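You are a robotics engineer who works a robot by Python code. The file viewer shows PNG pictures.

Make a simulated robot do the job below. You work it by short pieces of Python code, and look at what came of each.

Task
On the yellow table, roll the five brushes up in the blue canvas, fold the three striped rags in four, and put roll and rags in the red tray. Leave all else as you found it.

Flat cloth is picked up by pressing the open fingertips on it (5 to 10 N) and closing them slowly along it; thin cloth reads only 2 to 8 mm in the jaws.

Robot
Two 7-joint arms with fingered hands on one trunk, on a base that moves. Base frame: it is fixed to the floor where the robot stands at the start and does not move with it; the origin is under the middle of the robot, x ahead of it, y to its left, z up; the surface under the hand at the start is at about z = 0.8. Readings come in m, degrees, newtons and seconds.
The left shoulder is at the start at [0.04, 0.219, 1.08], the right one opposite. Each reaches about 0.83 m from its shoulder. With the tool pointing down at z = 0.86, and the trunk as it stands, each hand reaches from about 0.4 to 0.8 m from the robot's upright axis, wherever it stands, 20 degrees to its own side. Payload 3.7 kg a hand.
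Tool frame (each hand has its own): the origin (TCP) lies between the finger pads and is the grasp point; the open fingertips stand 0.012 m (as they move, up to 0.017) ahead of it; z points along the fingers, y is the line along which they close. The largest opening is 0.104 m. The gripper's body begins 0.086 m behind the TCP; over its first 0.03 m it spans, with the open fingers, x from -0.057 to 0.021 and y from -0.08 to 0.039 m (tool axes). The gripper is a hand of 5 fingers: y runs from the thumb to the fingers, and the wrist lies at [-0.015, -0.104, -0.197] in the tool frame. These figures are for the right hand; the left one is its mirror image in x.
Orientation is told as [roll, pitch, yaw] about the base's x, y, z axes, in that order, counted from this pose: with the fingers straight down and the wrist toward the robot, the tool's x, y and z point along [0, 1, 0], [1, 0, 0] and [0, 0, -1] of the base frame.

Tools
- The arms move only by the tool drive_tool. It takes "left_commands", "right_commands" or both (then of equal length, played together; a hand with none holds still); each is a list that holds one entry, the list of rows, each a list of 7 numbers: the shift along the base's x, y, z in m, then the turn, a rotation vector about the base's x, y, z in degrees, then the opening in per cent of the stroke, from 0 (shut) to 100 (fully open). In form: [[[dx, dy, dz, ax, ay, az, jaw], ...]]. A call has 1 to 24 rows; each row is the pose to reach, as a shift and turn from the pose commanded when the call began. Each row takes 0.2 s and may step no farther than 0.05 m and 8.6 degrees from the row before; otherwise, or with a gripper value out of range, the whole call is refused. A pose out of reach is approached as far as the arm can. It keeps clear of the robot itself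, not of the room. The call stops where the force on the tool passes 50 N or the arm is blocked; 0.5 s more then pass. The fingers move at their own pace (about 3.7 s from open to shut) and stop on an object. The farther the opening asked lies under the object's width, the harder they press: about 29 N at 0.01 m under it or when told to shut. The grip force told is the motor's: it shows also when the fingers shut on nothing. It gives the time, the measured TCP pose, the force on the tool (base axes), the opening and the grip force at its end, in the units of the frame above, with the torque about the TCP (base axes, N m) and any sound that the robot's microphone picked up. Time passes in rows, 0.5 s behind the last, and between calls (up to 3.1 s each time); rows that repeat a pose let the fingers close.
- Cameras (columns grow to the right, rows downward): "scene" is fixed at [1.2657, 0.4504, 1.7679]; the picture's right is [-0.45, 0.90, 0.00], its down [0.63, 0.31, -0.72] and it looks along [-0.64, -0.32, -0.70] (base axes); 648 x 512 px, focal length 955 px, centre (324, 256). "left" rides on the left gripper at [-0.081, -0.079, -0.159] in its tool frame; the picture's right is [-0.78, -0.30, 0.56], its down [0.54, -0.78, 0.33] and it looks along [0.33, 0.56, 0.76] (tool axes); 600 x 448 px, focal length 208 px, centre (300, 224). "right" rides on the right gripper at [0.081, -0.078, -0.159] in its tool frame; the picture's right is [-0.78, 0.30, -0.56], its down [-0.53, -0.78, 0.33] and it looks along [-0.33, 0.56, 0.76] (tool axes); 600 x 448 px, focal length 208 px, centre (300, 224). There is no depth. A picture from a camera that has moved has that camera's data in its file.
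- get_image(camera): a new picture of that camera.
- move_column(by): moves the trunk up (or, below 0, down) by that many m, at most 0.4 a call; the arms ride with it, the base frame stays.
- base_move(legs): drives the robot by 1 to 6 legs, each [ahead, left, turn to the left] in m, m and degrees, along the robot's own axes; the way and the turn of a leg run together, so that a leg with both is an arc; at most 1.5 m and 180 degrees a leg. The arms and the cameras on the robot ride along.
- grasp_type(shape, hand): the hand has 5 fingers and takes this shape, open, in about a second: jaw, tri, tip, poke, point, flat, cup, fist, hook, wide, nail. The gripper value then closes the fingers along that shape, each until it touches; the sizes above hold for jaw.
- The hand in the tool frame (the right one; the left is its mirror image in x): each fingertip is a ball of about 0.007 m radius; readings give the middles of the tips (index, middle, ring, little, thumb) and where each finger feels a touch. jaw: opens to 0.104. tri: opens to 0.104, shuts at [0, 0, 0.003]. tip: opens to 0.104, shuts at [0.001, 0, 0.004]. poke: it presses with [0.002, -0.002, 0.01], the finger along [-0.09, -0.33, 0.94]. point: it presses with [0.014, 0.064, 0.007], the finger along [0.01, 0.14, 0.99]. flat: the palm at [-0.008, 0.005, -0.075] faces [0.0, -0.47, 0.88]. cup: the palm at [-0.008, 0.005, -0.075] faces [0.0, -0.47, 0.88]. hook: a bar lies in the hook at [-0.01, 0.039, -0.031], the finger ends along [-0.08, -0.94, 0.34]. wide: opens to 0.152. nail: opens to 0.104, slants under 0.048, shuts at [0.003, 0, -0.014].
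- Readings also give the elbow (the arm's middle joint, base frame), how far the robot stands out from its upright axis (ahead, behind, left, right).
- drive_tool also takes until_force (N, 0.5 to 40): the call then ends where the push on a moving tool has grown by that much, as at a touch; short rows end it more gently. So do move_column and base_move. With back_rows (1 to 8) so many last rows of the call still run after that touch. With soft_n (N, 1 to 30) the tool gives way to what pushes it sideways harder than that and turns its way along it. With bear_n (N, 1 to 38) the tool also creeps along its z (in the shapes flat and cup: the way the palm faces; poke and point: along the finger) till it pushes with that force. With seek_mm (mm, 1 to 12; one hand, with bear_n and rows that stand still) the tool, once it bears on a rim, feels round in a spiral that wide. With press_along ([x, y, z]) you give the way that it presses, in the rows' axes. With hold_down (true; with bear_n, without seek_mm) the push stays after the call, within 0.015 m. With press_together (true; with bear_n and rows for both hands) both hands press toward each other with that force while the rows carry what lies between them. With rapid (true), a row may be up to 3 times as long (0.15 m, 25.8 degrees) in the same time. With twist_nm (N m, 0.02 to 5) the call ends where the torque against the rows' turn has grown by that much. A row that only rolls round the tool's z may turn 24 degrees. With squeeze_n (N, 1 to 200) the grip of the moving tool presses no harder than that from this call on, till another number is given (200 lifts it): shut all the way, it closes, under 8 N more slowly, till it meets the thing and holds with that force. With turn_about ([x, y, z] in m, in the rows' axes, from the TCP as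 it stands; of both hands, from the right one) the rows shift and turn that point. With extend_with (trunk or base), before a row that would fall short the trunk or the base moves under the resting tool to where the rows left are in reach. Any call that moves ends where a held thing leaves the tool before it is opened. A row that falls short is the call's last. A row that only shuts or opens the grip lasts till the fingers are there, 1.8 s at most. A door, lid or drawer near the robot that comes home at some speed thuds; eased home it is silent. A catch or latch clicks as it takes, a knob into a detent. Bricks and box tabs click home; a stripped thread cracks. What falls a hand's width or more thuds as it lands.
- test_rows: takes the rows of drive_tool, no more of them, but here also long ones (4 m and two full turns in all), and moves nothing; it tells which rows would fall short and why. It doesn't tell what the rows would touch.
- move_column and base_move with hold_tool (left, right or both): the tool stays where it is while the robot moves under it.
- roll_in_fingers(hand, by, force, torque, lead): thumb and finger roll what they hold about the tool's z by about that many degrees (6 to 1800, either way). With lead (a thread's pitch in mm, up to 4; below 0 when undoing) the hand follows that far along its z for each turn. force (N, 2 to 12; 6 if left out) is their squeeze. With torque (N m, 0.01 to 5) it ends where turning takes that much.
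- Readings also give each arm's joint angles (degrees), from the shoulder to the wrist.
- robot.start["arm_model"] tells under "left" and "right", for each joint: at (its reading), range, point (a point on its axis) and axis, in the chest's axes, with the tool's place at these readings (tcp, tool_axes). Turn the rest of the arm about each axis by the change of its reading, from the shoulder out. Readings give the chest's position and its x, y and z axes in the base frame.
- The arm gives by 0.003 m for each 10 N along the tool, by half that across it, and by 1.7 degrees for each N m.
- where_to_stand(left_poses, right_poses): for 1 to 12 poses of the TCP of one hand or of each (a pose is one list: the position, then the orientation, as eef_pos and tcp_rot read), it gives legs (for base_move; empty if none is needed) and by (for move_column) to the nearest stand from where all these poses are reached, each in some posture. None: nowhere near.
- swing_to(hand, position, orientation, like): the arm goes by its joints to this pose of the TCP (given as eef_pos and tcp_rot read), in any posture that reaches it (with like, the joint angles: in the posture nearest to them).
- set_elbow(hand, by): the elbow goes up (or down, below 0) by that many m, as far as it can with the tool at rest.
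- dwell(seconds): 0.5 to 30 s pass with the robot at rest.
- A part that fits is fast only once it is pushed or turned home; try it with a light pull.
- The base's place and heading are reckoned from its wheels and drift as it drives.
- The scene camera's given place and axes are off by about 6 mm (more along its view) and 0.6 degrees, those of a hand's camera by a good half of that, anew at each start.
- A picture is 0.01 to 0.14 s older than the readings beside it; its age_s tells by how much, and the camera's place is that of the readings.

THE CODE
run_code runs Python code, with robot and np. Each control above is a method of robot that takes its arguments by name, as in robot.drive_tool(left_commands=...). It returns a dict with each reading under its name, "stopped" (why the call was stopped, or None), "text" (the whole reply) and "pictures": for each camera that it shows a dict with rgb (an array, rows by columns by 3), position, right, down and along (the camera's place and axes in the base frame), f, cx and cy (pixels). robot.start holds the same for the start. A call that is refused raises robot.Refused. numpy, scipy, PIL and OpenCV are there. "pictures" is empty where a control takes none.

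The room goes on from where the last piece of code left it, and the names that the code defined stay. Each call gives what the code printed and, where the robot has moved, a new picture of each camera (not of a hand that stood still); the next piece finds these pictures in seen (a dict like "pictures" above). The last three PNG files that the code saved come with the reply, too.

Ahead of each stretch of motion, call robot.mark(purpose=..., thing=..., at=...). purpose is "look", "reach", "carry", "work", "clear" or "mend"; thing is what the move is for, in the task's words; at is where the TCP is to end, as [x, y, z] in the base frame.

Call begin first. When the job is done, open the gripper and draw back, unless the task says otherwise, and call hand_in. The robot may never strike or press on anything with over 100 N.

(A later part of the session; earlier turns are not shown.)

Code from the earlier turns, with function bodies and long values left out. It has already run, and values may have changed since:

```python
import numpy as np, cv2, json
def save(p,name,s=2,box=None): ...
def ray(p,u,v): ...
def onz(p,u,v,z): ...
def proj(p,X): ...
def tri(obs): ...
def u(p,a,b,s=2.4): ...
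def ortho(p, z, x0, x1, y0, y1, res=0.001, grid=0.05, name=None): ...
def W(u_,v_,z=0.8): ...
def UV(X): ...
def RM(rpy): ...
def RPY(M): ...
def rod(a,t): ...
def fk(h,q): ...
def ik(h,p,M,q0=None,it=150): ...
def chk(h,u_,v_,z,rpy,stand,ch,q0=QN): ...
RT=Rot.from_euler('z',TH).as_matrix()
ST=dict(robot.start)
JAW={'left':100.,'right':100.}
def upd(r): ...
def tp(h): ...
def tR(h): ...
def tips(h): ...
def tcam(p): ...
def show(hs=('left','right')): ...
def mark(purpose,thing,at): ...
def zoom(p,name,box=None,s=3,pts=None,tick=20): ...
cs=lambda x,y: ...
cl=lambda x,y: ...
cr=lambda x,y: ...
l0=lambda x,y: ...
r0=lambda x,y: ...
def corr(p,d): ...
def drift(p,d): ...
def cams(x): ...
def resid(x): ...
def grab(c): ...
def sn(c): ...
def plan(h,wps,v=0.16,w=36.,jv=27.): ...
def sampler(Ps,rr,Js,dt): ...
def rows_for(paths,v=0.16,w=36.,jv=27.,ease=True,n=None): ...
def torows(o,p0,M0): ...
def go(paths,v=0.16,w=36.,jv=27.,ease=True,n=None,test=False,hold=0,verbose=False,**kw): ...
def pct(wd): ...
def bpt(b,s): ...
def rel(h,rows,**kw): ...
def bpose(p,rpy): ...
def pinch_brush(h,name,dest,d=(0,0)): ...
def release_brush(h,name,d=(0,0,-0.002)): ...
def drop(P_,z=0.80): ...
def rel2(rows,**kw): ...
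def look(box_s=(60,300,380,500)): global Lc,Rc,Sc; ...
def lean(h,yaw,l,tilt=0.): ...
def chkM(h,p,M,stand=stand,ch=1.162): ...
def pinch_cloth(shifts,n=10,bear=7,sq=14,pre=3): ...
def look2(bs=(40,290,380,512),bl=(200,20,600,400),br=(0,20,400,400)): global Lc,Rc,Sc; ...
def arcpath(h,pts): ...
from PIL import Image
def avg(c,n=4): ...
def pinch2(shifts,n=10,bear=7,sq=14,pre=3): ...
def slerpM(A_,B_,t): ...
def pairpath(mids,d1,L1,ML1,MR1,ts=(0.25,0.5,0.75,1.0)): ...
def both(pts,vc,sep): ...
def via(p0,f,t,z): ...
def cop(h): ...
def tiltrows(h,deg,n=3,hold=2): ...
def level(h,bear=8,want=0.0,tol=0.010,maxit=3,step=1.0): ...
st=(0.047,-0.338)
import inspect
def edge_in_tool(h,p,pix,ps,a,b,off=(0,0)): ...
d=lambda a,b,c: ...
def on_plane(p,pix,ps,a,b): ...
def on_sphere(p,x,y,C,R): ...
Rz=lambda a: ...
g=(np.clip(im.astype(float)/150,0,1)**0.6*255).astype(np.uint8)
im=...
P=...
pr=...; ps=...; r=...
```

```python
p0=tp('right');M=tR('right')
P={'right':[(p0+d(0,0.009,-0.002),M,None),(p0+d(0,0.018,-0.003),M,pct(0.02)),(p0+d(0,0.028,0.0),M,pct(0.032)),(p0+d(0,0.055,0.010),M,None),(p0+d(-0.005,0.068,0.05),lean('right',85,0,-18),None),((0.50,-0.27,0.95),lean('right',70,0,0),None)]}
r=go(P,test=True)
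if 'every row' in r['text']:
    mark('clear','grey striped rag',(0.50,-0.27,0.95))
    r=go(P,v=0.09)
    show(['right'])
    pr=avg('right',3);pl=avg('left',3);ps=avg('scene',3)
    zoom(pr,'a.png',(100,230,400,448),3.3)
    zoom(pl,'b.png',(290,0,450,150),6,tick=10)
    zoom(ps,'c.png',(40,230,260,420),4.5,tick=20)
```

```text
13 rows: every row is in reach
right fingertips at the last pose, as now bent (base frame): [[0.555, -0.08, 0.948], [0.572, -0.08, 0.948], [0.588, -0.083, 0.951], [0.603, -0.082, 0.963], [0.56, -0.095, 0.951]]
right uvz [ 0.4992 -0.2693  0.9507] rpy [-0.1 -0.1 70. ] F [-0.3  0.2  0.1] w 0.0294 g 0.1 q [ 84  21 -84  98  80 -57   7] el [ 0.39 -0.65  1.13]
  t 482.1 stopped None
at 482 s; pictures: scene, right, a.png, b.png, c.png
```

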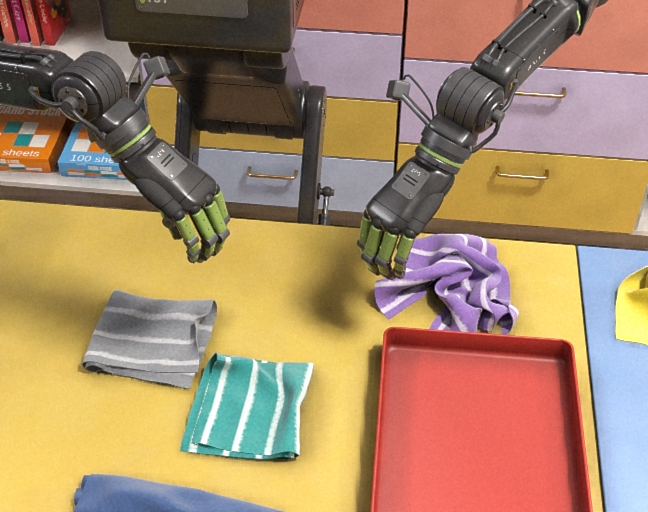

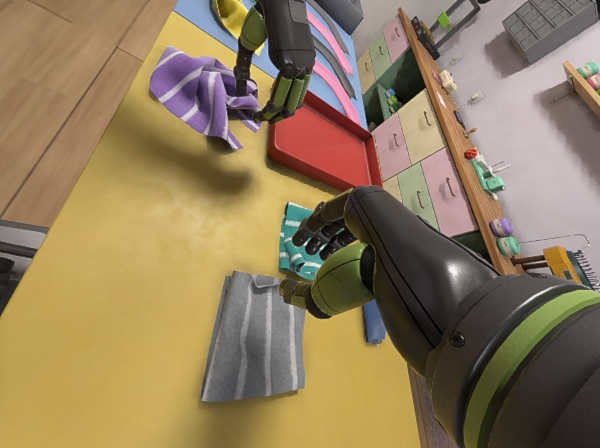

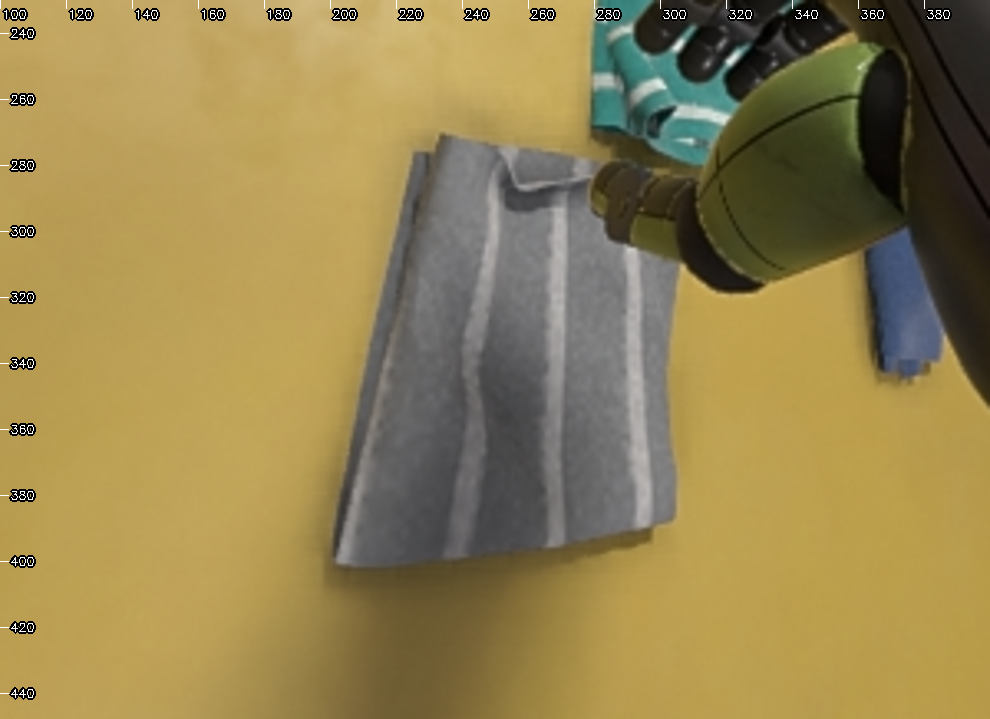

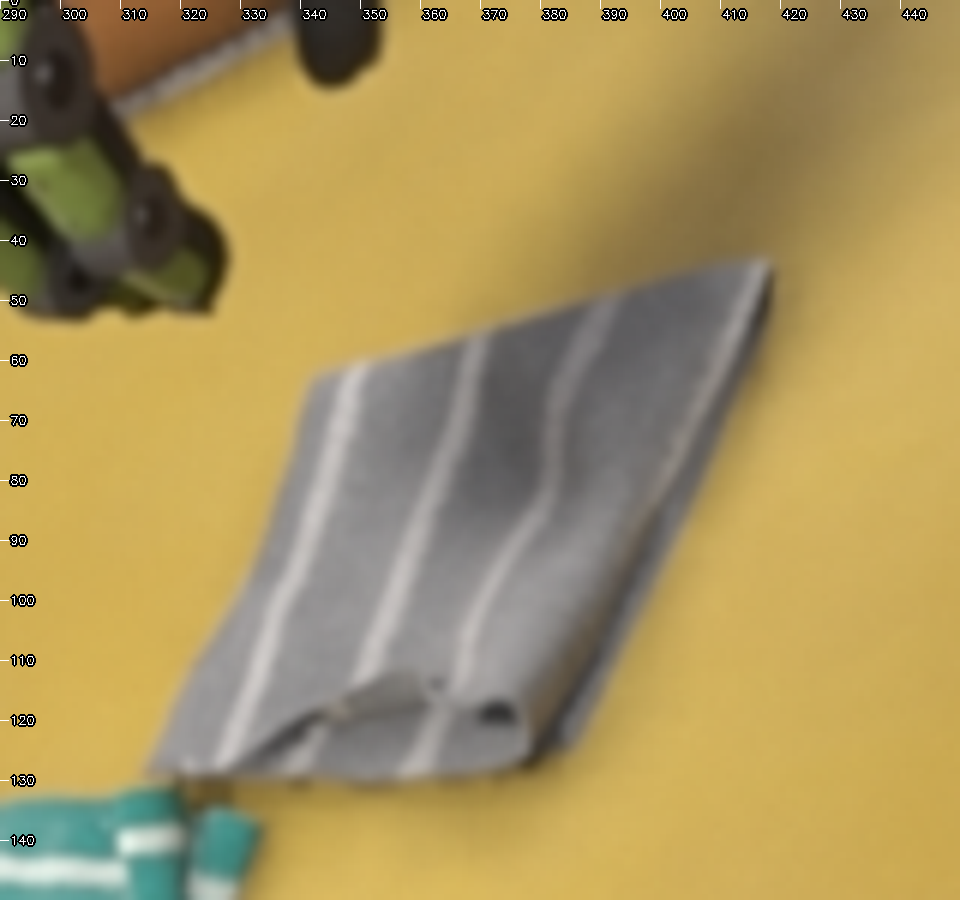

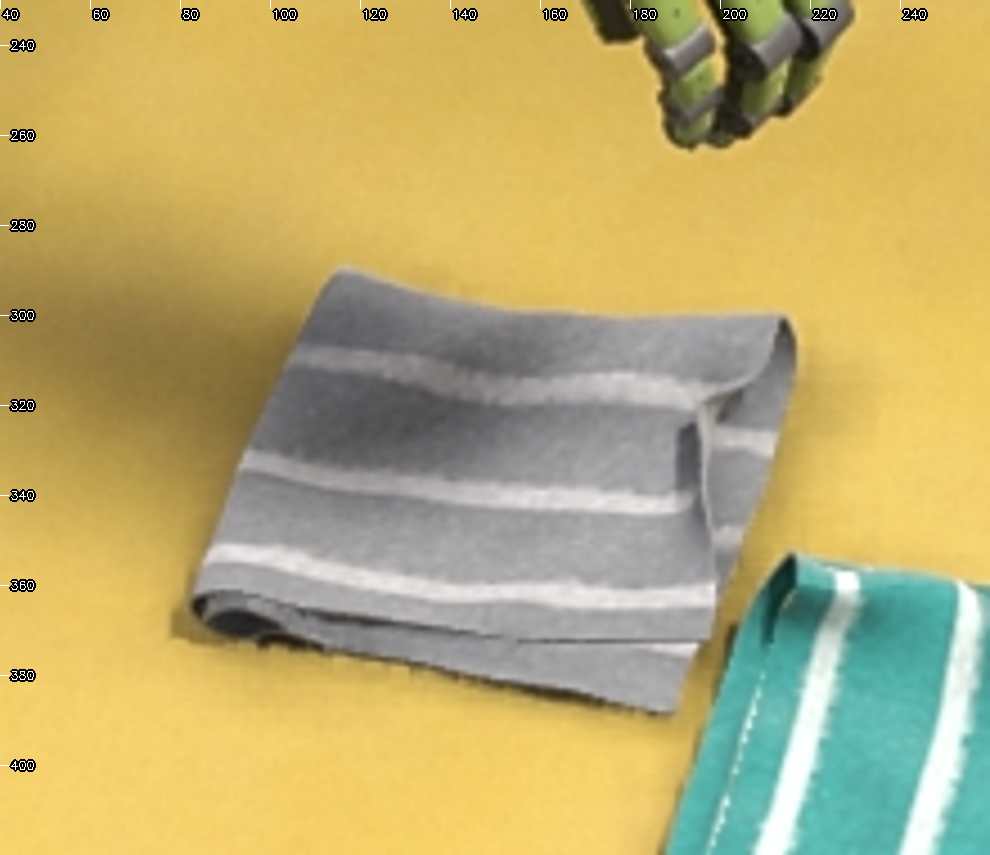

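```python
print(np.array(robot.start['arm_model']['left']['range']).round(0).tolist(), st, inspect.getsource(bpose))
mark('reach','purple striped rag',(0.441,-0.02,0.90))
r=upd(robot.base_move(legs=[[-0.14,0.125,0]],hold_tool='both'))
print(r['stopped'],ST['robot x, y, heading'],bpose())
show(['left','right'])
pl=avg('left',5);ps=avg('scene',4);pr=avg('right',3)
zoom(pl,'a.png',(290,230,410,350),8,pts=drop(tips('left'),0.80),tick=10)
zoom(ps,'c.png',(340,220,540,345),6,tick=10)
zoom(pr,'b.png',(140,30,330,180),6,tick=10)
```

```text
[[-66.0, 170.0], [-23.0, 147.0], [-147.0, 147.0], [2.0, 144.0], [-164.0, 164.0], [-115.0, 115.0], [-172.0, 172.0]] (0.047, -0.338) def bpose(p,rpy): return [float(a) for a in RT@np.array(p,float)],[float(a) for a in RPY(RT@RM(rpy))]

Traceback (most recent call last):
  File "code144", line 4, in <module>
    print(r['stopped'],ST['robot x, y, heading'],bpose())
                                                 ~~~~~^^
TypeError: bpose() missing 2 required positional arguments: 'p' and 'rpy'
at 486 s; pictures: scene, right
```

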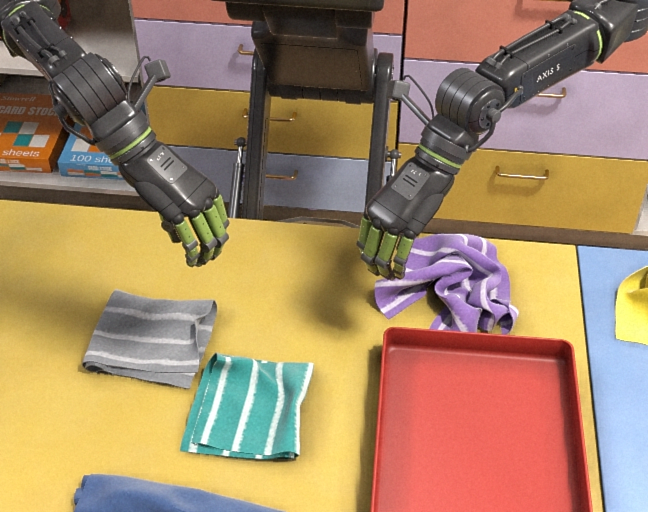

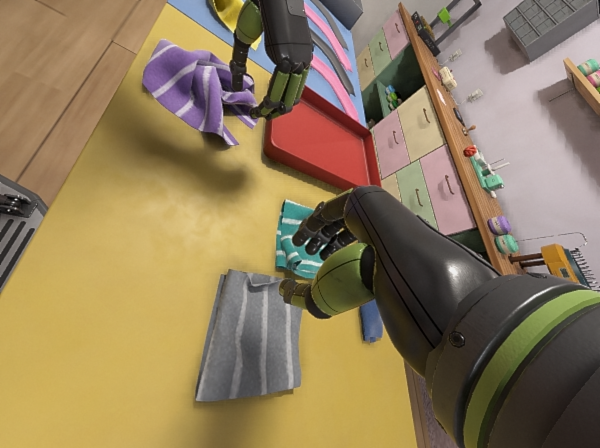

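```python
xy=ST['robot x, y, heading'];st=tuple((RT.T@np.array([xy[0],xy[1],0]))[:2].round(3));print(r['stopped'],xy,st)
show(['left','right'])
pl=avg('left',5);ps=avg('scene',4);pr=avg('right',4)
zoom(pl,'a.png',(290,230,410,350),8,pts=drop(tips('left'),0.80),tick=10)
zoom(pr,'b.png',(140,30,310,170),6,tick=10)
ortho(pl,0.80,0.36,0.54,-0.10,0.08,res=0.0002,grid=0.02,name='c.png');
```

```text
None [-0.0162, -0.2298, 19.2] (np.float64(-0.091), np.float64(-0.212))
left uvz [ 0.4432 -0.0198  0.8994] rpy [ -0.1  -0.2 -40.7] F [0.  0.4 0.4] w 0.0297 g 0.1 q [ 80  54 -88  98  80 -48   5] el [0.15 0.25 1.13]
right uvz [ 0.5026 -0.2712  0.95  ] rpy [-0.1  0.2 70. ] F [-0.3  0.1  0.2] w 0.0294 g 0.1 q [ 82  25 -77  66  99 -64 -34] el [ 0.24 -0.55  1.12]
  t 486.3 stopped None
at 486 s; pictures: a.png, b.png, c.png
```

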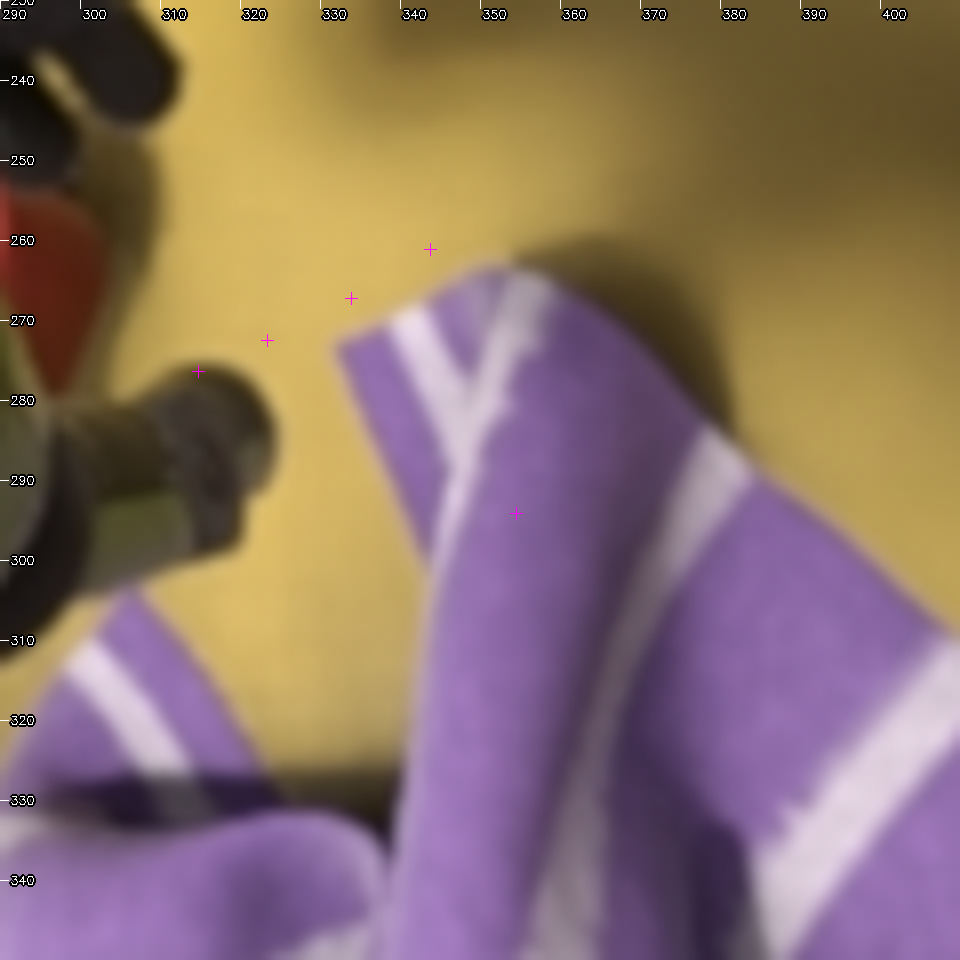

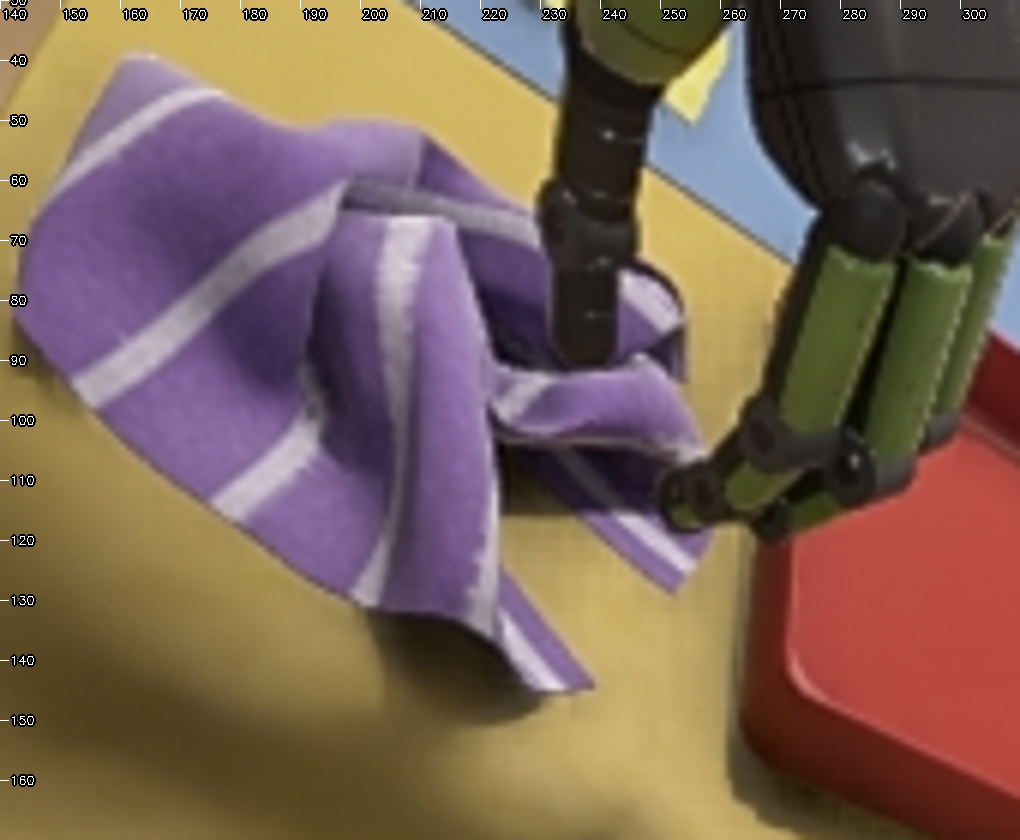

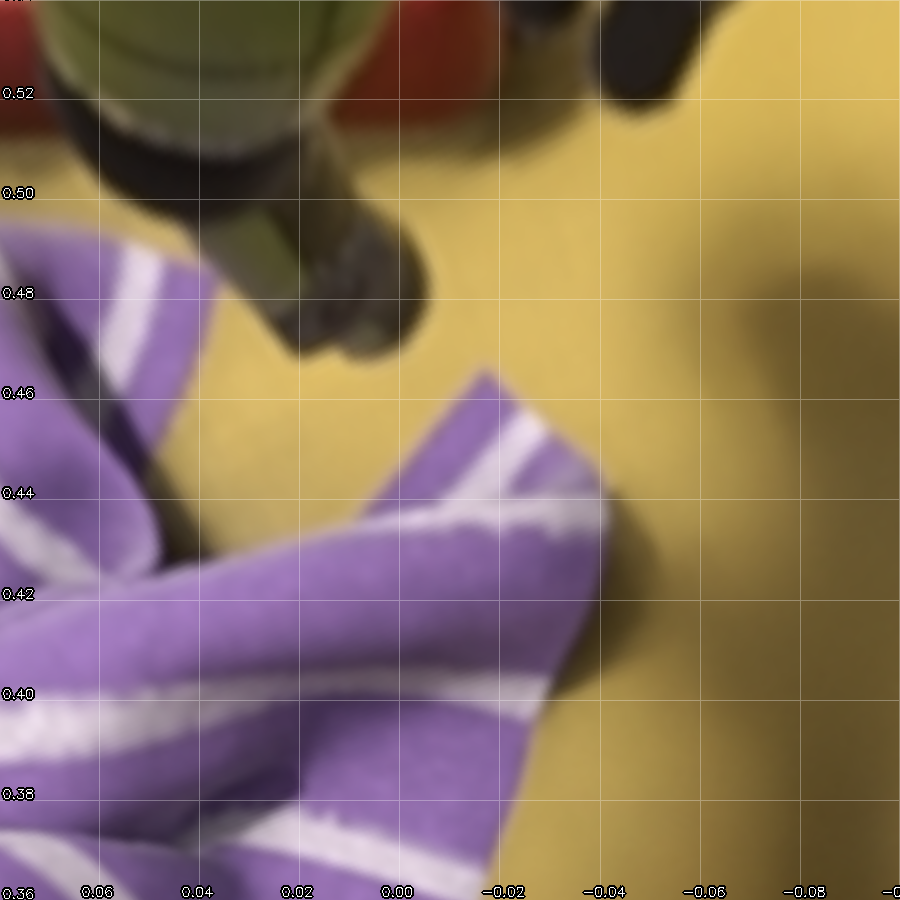

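```python
M=lean('left',-41,0,0);yv,xv=M[:,1],M[:,0]
C=d(0.466,-0.017,0.8125);Pp=C-0.0230*yv-0.0135*xv
mark('reach','purple striped rag, corner',Pp)
r=go({'left':[(Pp+0.02*yv+d(0,0,0.027),M,pct(0.022)),(Pp+0.011*yv+d(0,0,0.008),M,None),(Pp+d(0,0,0.001),M,None)]},v=0.07)
j=JAW['left']
r=rel('left',[(0,0,0,j)]*5,bear_n=8)
show(['left']);print(cop('left'),ST['left_fingertips'])
pl=avg('left',4);pr=avg('right',4)
zoom(pl,'a.png',(260,210,380,330),8,pts=drop(tips('left'),0.80),tick=10)
zoom(pr,'b.png',(170,70,290,170),8,tick=10)
```

```text
left uvz [ 0.4403 -0.0128  0.8104] rpy [  0.   -0.1 -40.6] F [-1.3  0.9  8.2] w 0.0224 g 0.2 q [ 70  52 -90  92  75 -38   3] el [0.15 0.24 1.09]
  t 489.4 stopped None
(array([-0.0014, -0.0157]), array([-0.17, -1.53, -8.2 ]), array([ 0.145, -0.014,  0.01 ])) [[-0.0062, 0.0172, 0.0046], [0.0104, 0.0176, 0.005], [0.0284, 0.0181, -0.0003], [0.0424, 0.021, -0.0118], [0.0004, -0.0189, 0.0033]]
at 489 s; pictures: scene, left, a.png, b.png
```

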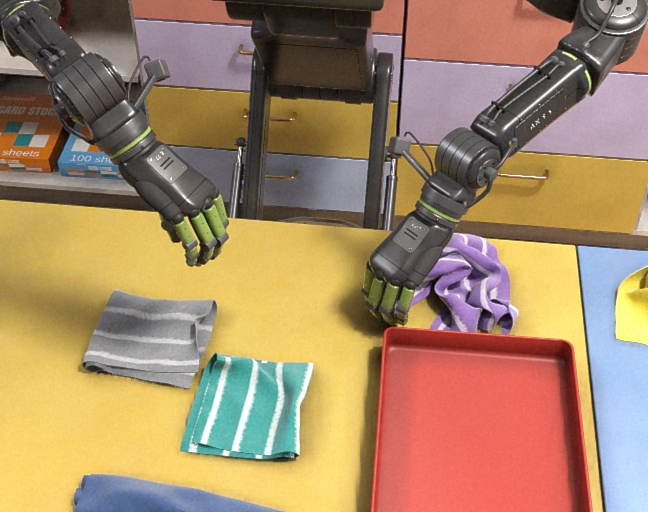

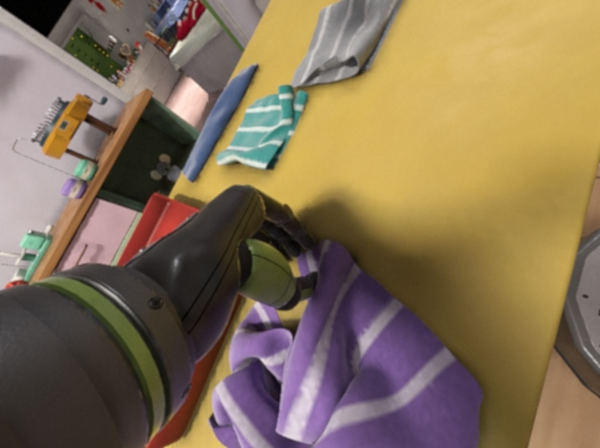

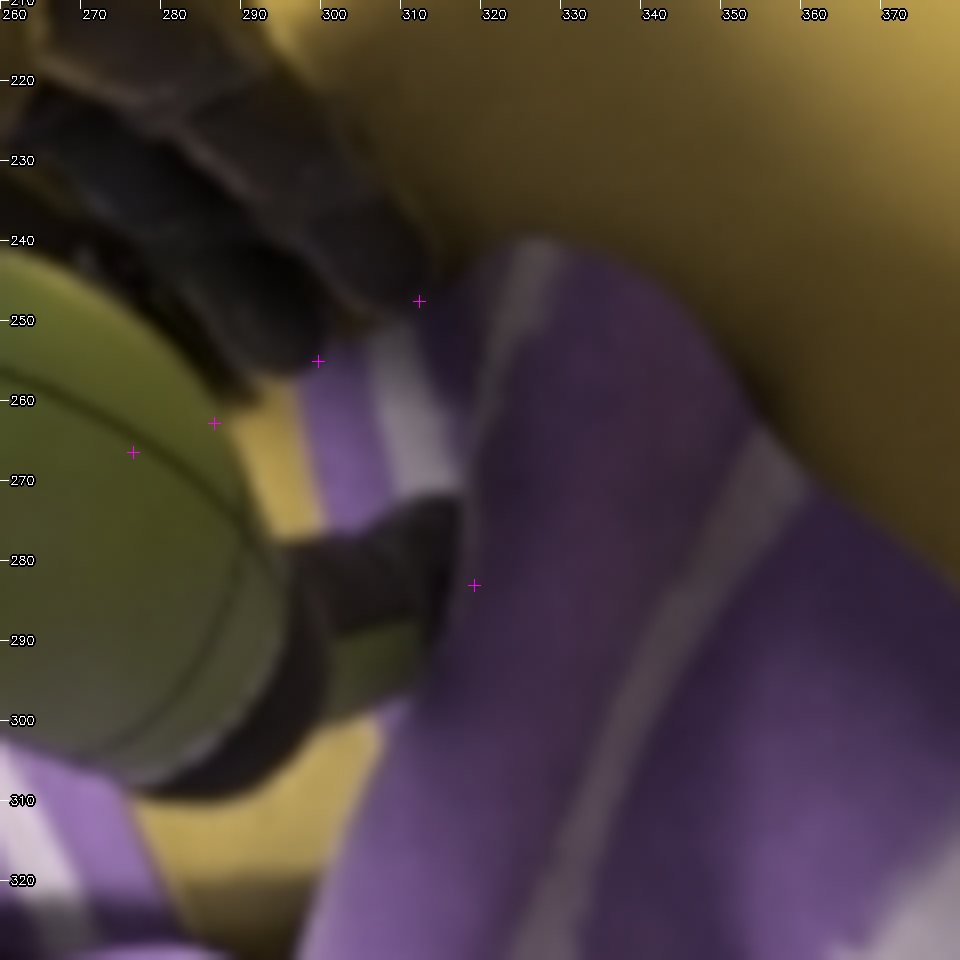

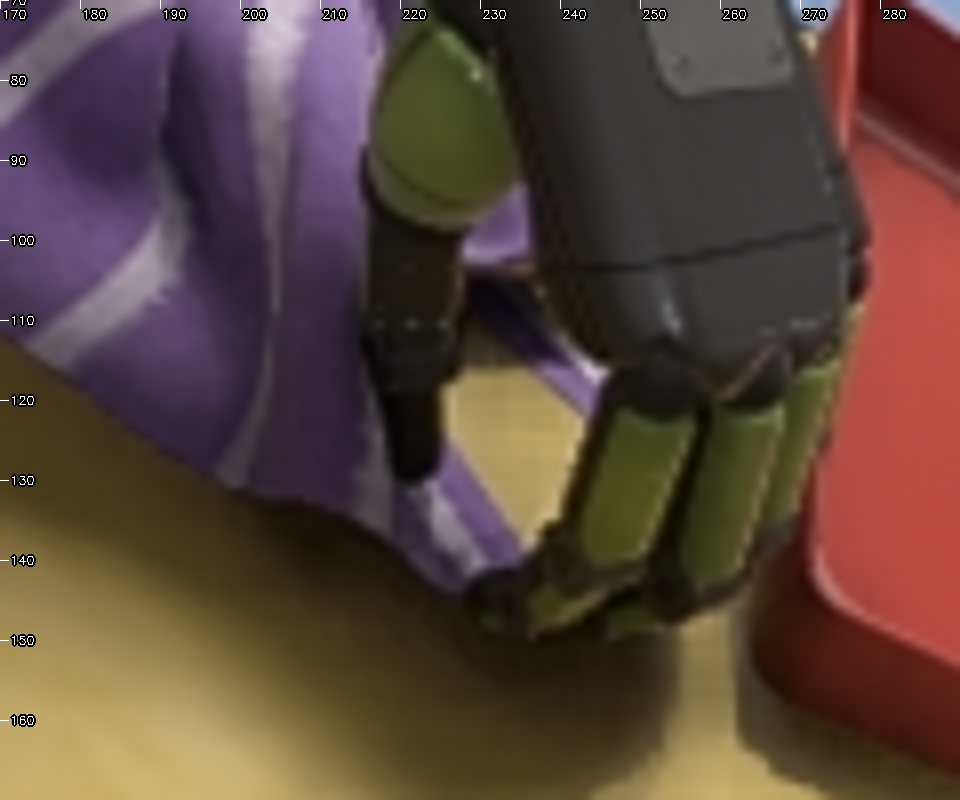

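```python
r=upd(robot.drive_tool(left_commands=[tiltrows('left',0.35,n=2,hold=1)],bear_n=8))
c=cop('left');print(c)
if abs(c[0][1])<0.0135:
    s=-0.008*yv
    r=pinch2({'left':(s[0],s[1])},n=8,bear=8,sq=14,pre=0)
    pl=avg('left',3);zoom(pl,'a.png',(260,210,380,330),7,tick=10)
    if ST['left_width']>0.0015:
        p0=tp('left');mark('carry','purple striped rag: lift it by the corner',p0+d(-0.005,0,0.035))
        r=go({'left':[(p0+d(-0.005,0,0.035),M,None)]},v=0.05)
        show(['left']);print(ST['left_fingertips'])
        pl=avg('left',3);pr=avg('right',3)
        zoom(pl,'b.png',(260,210,380,330),7,tick=10)
        zoom(pr,'c.png',(170,60,290,170),8,tick=10)
```

```text
(array([ 0.0015, -0.0176]), array([-0.31, -1.19, -7.4 ]), array([0.143, 0.008, 0.001]))
at 491 s; pictures: scene
```

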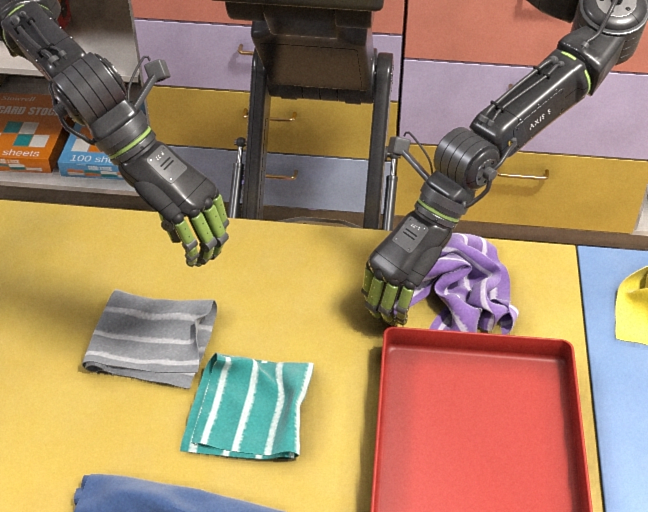

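```python
rows=tiltrows('left',0.7,n=3,hold=2);j0=JAW['left'];j1=pct(0.0185);s=RT@(-0.002*yv)
for k,row in enumerate(rows):
    f=min(1,(k+1)/2);row[0],row[1]=float(s[0]*f),float(s[1]*f);row[6]=j0+(j1-j0)*f
r=upd(robot.drive_tool(left_commands=[rows],bear_n=8));JAW['left']=j1
show(['left']);print(cop('left'),ST['left_fingertips'])
pl=avg('left',4);pr=avg('right',4)
zoom(pl,'a.png',(260,210,380,330),8,pts=drop(tips('left'),0.80),tick=10)
zoom(pr,'b.png',(190,100,270,170),10,tick=10)
```

```text
left uvz [ 0.4399 -0.0125  0.8089] rpy [  0.    0.8 -41. ] F [0.4 0.1 8.5] w 0.0151 g 1.0 q [ 70  51 -90  92  76 -39   2] el [0.15 0.24 1.09]
  t 492.0 stopped None
(array([-0.0032, -0.0042]), array([ 0.33,  0.18, -8.5 ]), array([ 0.033, -0.024,  0.02 ])) [[-0.0056, 0.01, 0.003], [0.0105, 0.014, 0.0027], [0.0284, 0.0095, -0.0001], [0.0414, 0.0107, -0.0124], [0.0001, -0.0089, 0.0011]]
at 492 s; pictures: scene, left, a.png, b.png
```

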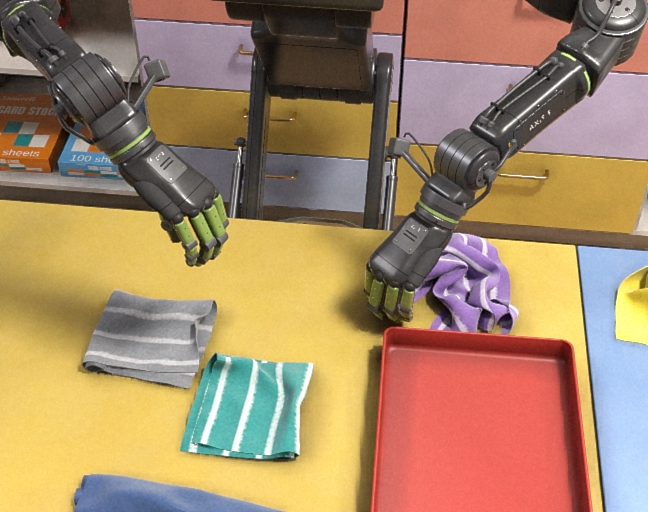

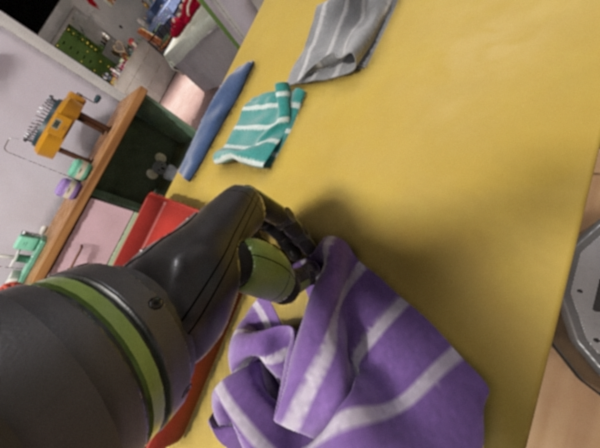

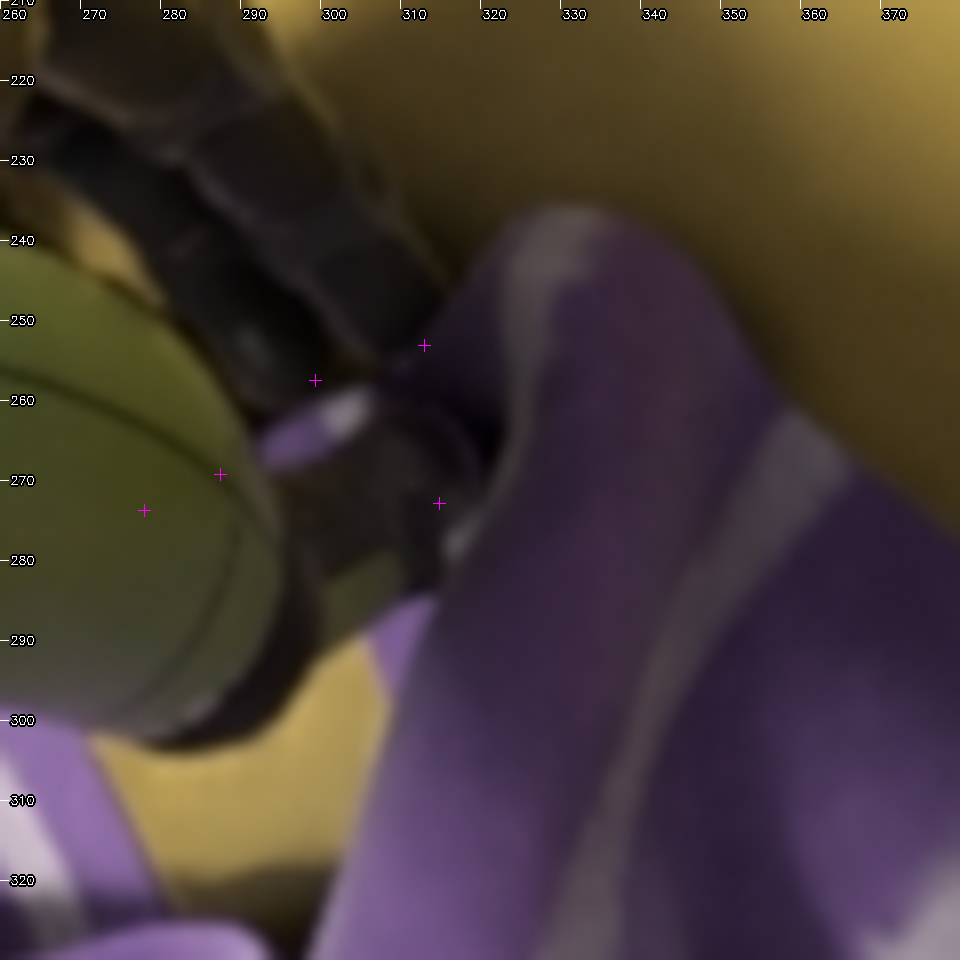

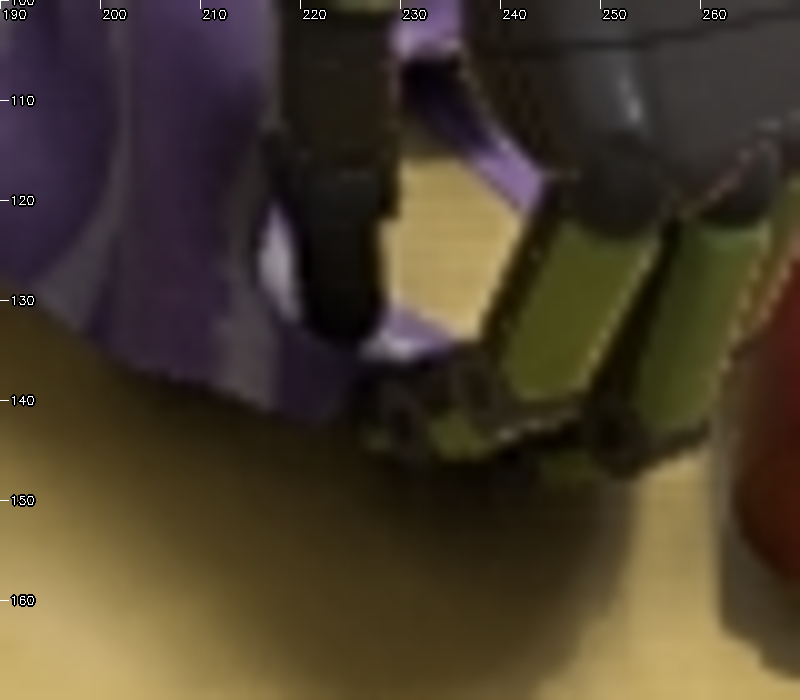

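```python
r=pinch2({'left':(0,0)},n=4,bear=6,sq=14,pre=0)
pl=avg('left',3);zoom(pl,'a.png',(260,210,380,330),7,tick=10)
p0=tp('left');mark('carry','purple striped rag: lift it by the corner',p0+d(-0.005,0,0.035))
r=go({'left':[(p0+d(-0.005,0,0.035),M,None)]},v=0.05)
show(['left']);print(ST['left_fingertips'])
pl=avg('left',3);pr=avg('right',3)
zoom(pl,'b.png',(260,210,380,330),7,tick=10)
zoom(pr,'c.png',(170,60,290,170),8,tick=10)
```

```text
left uvz [ 0.4398 -0.012   0.8093] rpy [ -0.1   0.7 -40.9] F [ 0.3 -0.4  6.5] w 0.0073 g 14.0 q [ 70  51 -90  92  76 -39   2] el [0.15 0.24 1.09]
  t 493.4 stopped None
left [[-0.0055, 0.0085, 0.0034], [0.0106, 0.0092, 0.0026], [-0.0016, -0.005, 0.0014]]
left uvz [ 0.4334 -0.0108  0.8408] rpy [  0.1   0.7 -41. ] F [-0.3  0.4  0.5] w 0.0046 g 14.0 q [ 73  54 -88  96  76 -43   4] el [0.14 0.25 1.1 ]
  t 494.8 stopped None
[[-0.007, 0.0077, 0.0037], [0.0106, 0.008, 0.0019], [0.0288, 0.0042, -0.0004], [0.0428, 0.006, -0.0122], [-0.0016, -0.005, 0.0014]]
at 495 s; pictures: scene, left, a.png, b.png, c.png
```

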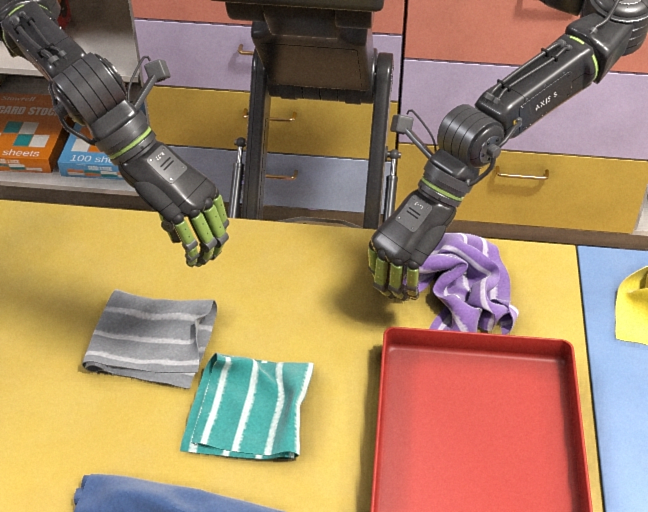

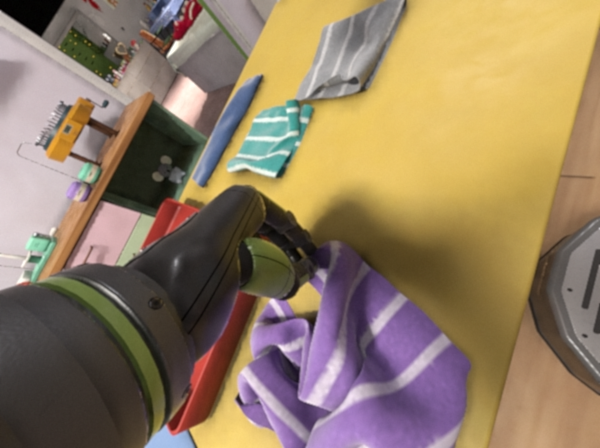

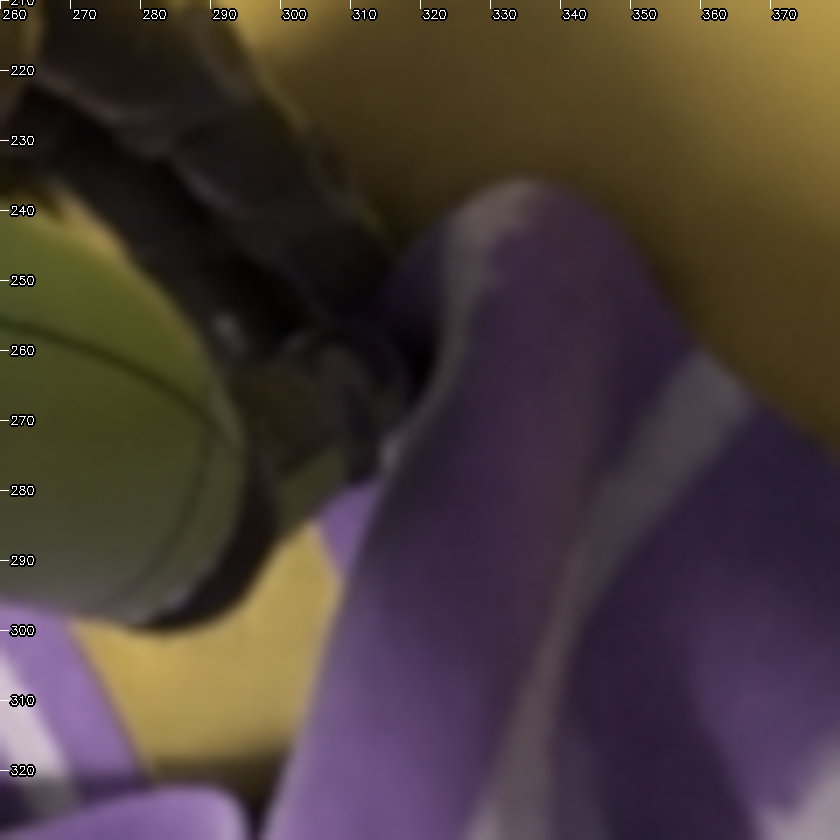

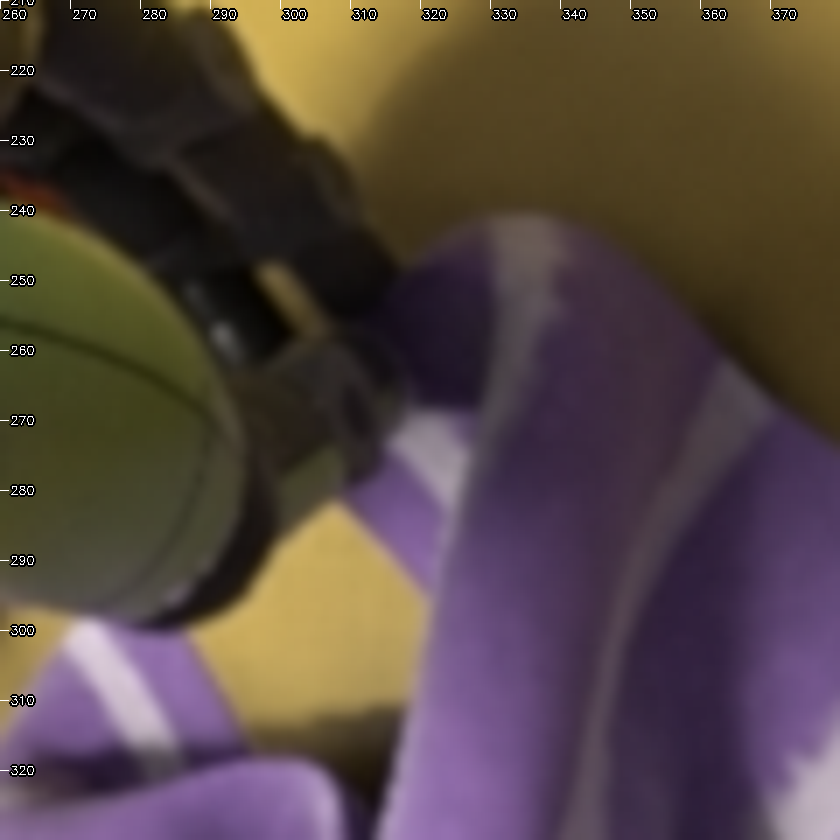

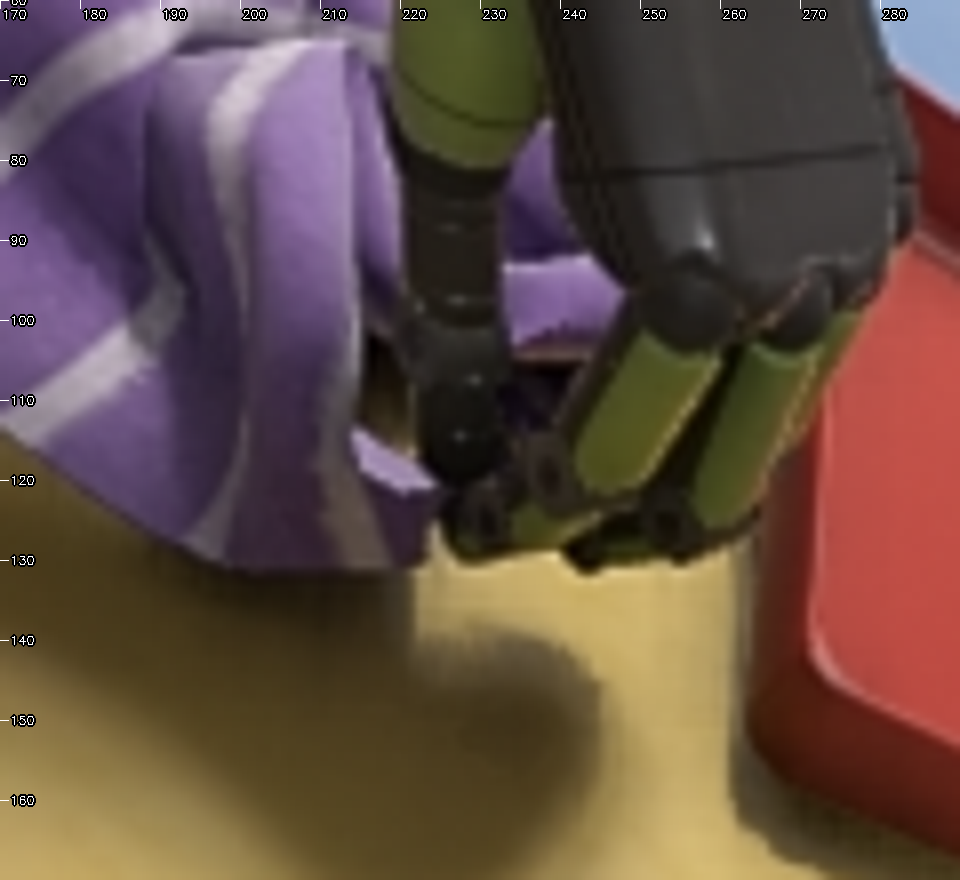

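```python
P={'left':[((0.42,0.0,0.94),lean('left',-50,0,4),None),((0.41,-0.02,1.07),lean('left',-68,0,13),None),((0.42,-0.09,1.168),lean('left',-85,0,22),None)],
   'right':[((0.46,-0.285,0.97),RM([22,0,50]),None),((0.415,-0.29,0.99),RM([45,0,28]),None),((0.385,-0.28,0.995),RM([62,0,14]),pct(0.034))]}
r=go(P,test=True)
if 'every row' in r['text']:
    mark('carry','purple striped rag: lift it by the corner',(0.42,-0.09,1.168))
    r=go(P,v=0.12)
    show(['left','right'])
    pr=avg('right',1);pl=avg('left',1);ps=avg('scene',1)
    pr=avg('right',3);pl=avg('left',3);ps=avg('scene',3)
    zoom(ps,'c.png',(200,0,460,340),3.2)
    zoom(pr,'b.png',(100,100,340,360),4,tick=10)
    zoom(pl,'a.png',(280,150,520,370),4.5,tick=10)
```

```text
14 rows: every row is in reach
left fingertips at the last pose, as now bent (base frame): [[0.424, 0.043, 1.167], [0.439, 0.052, 1.168], [0.453, 0.062, 1.169], [0.466, 0.07, 1.181], [0.424, 0.057, 1.165]]
right fingertips at the last pose, as now bent (base frame): [[0.471, -0.119, 0.999], [0.476, -0.126, 0.984], [0.483, -0.134, 0.971], [0.493, -0.149, 0.964], [0.434, -0.148, 0.994]]
left uvz [ 0.4202 -0.09    1.1679] rpy [  0.2 -22.2 -84.8] F [-0.2 -0.2  0.2] w 0.0046 g 14.3 q [ 93  44 -65  78 130 -75 -46] el [0.19 0.21 1.18]
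right uvz [ 0.3848 -0.2801  0.9947] rpy [61.8  0.  13.9] F [ 0.2  0.5 -0.5] w 0.0316 g 0.1 q [ 64  57 -72 109 106 -26  38] el [ 0.12 -0.69  1.08]
  t 499.2 stopped None
at 502 s; pictures: scene, right, left, c.png, b.png, a.png
```

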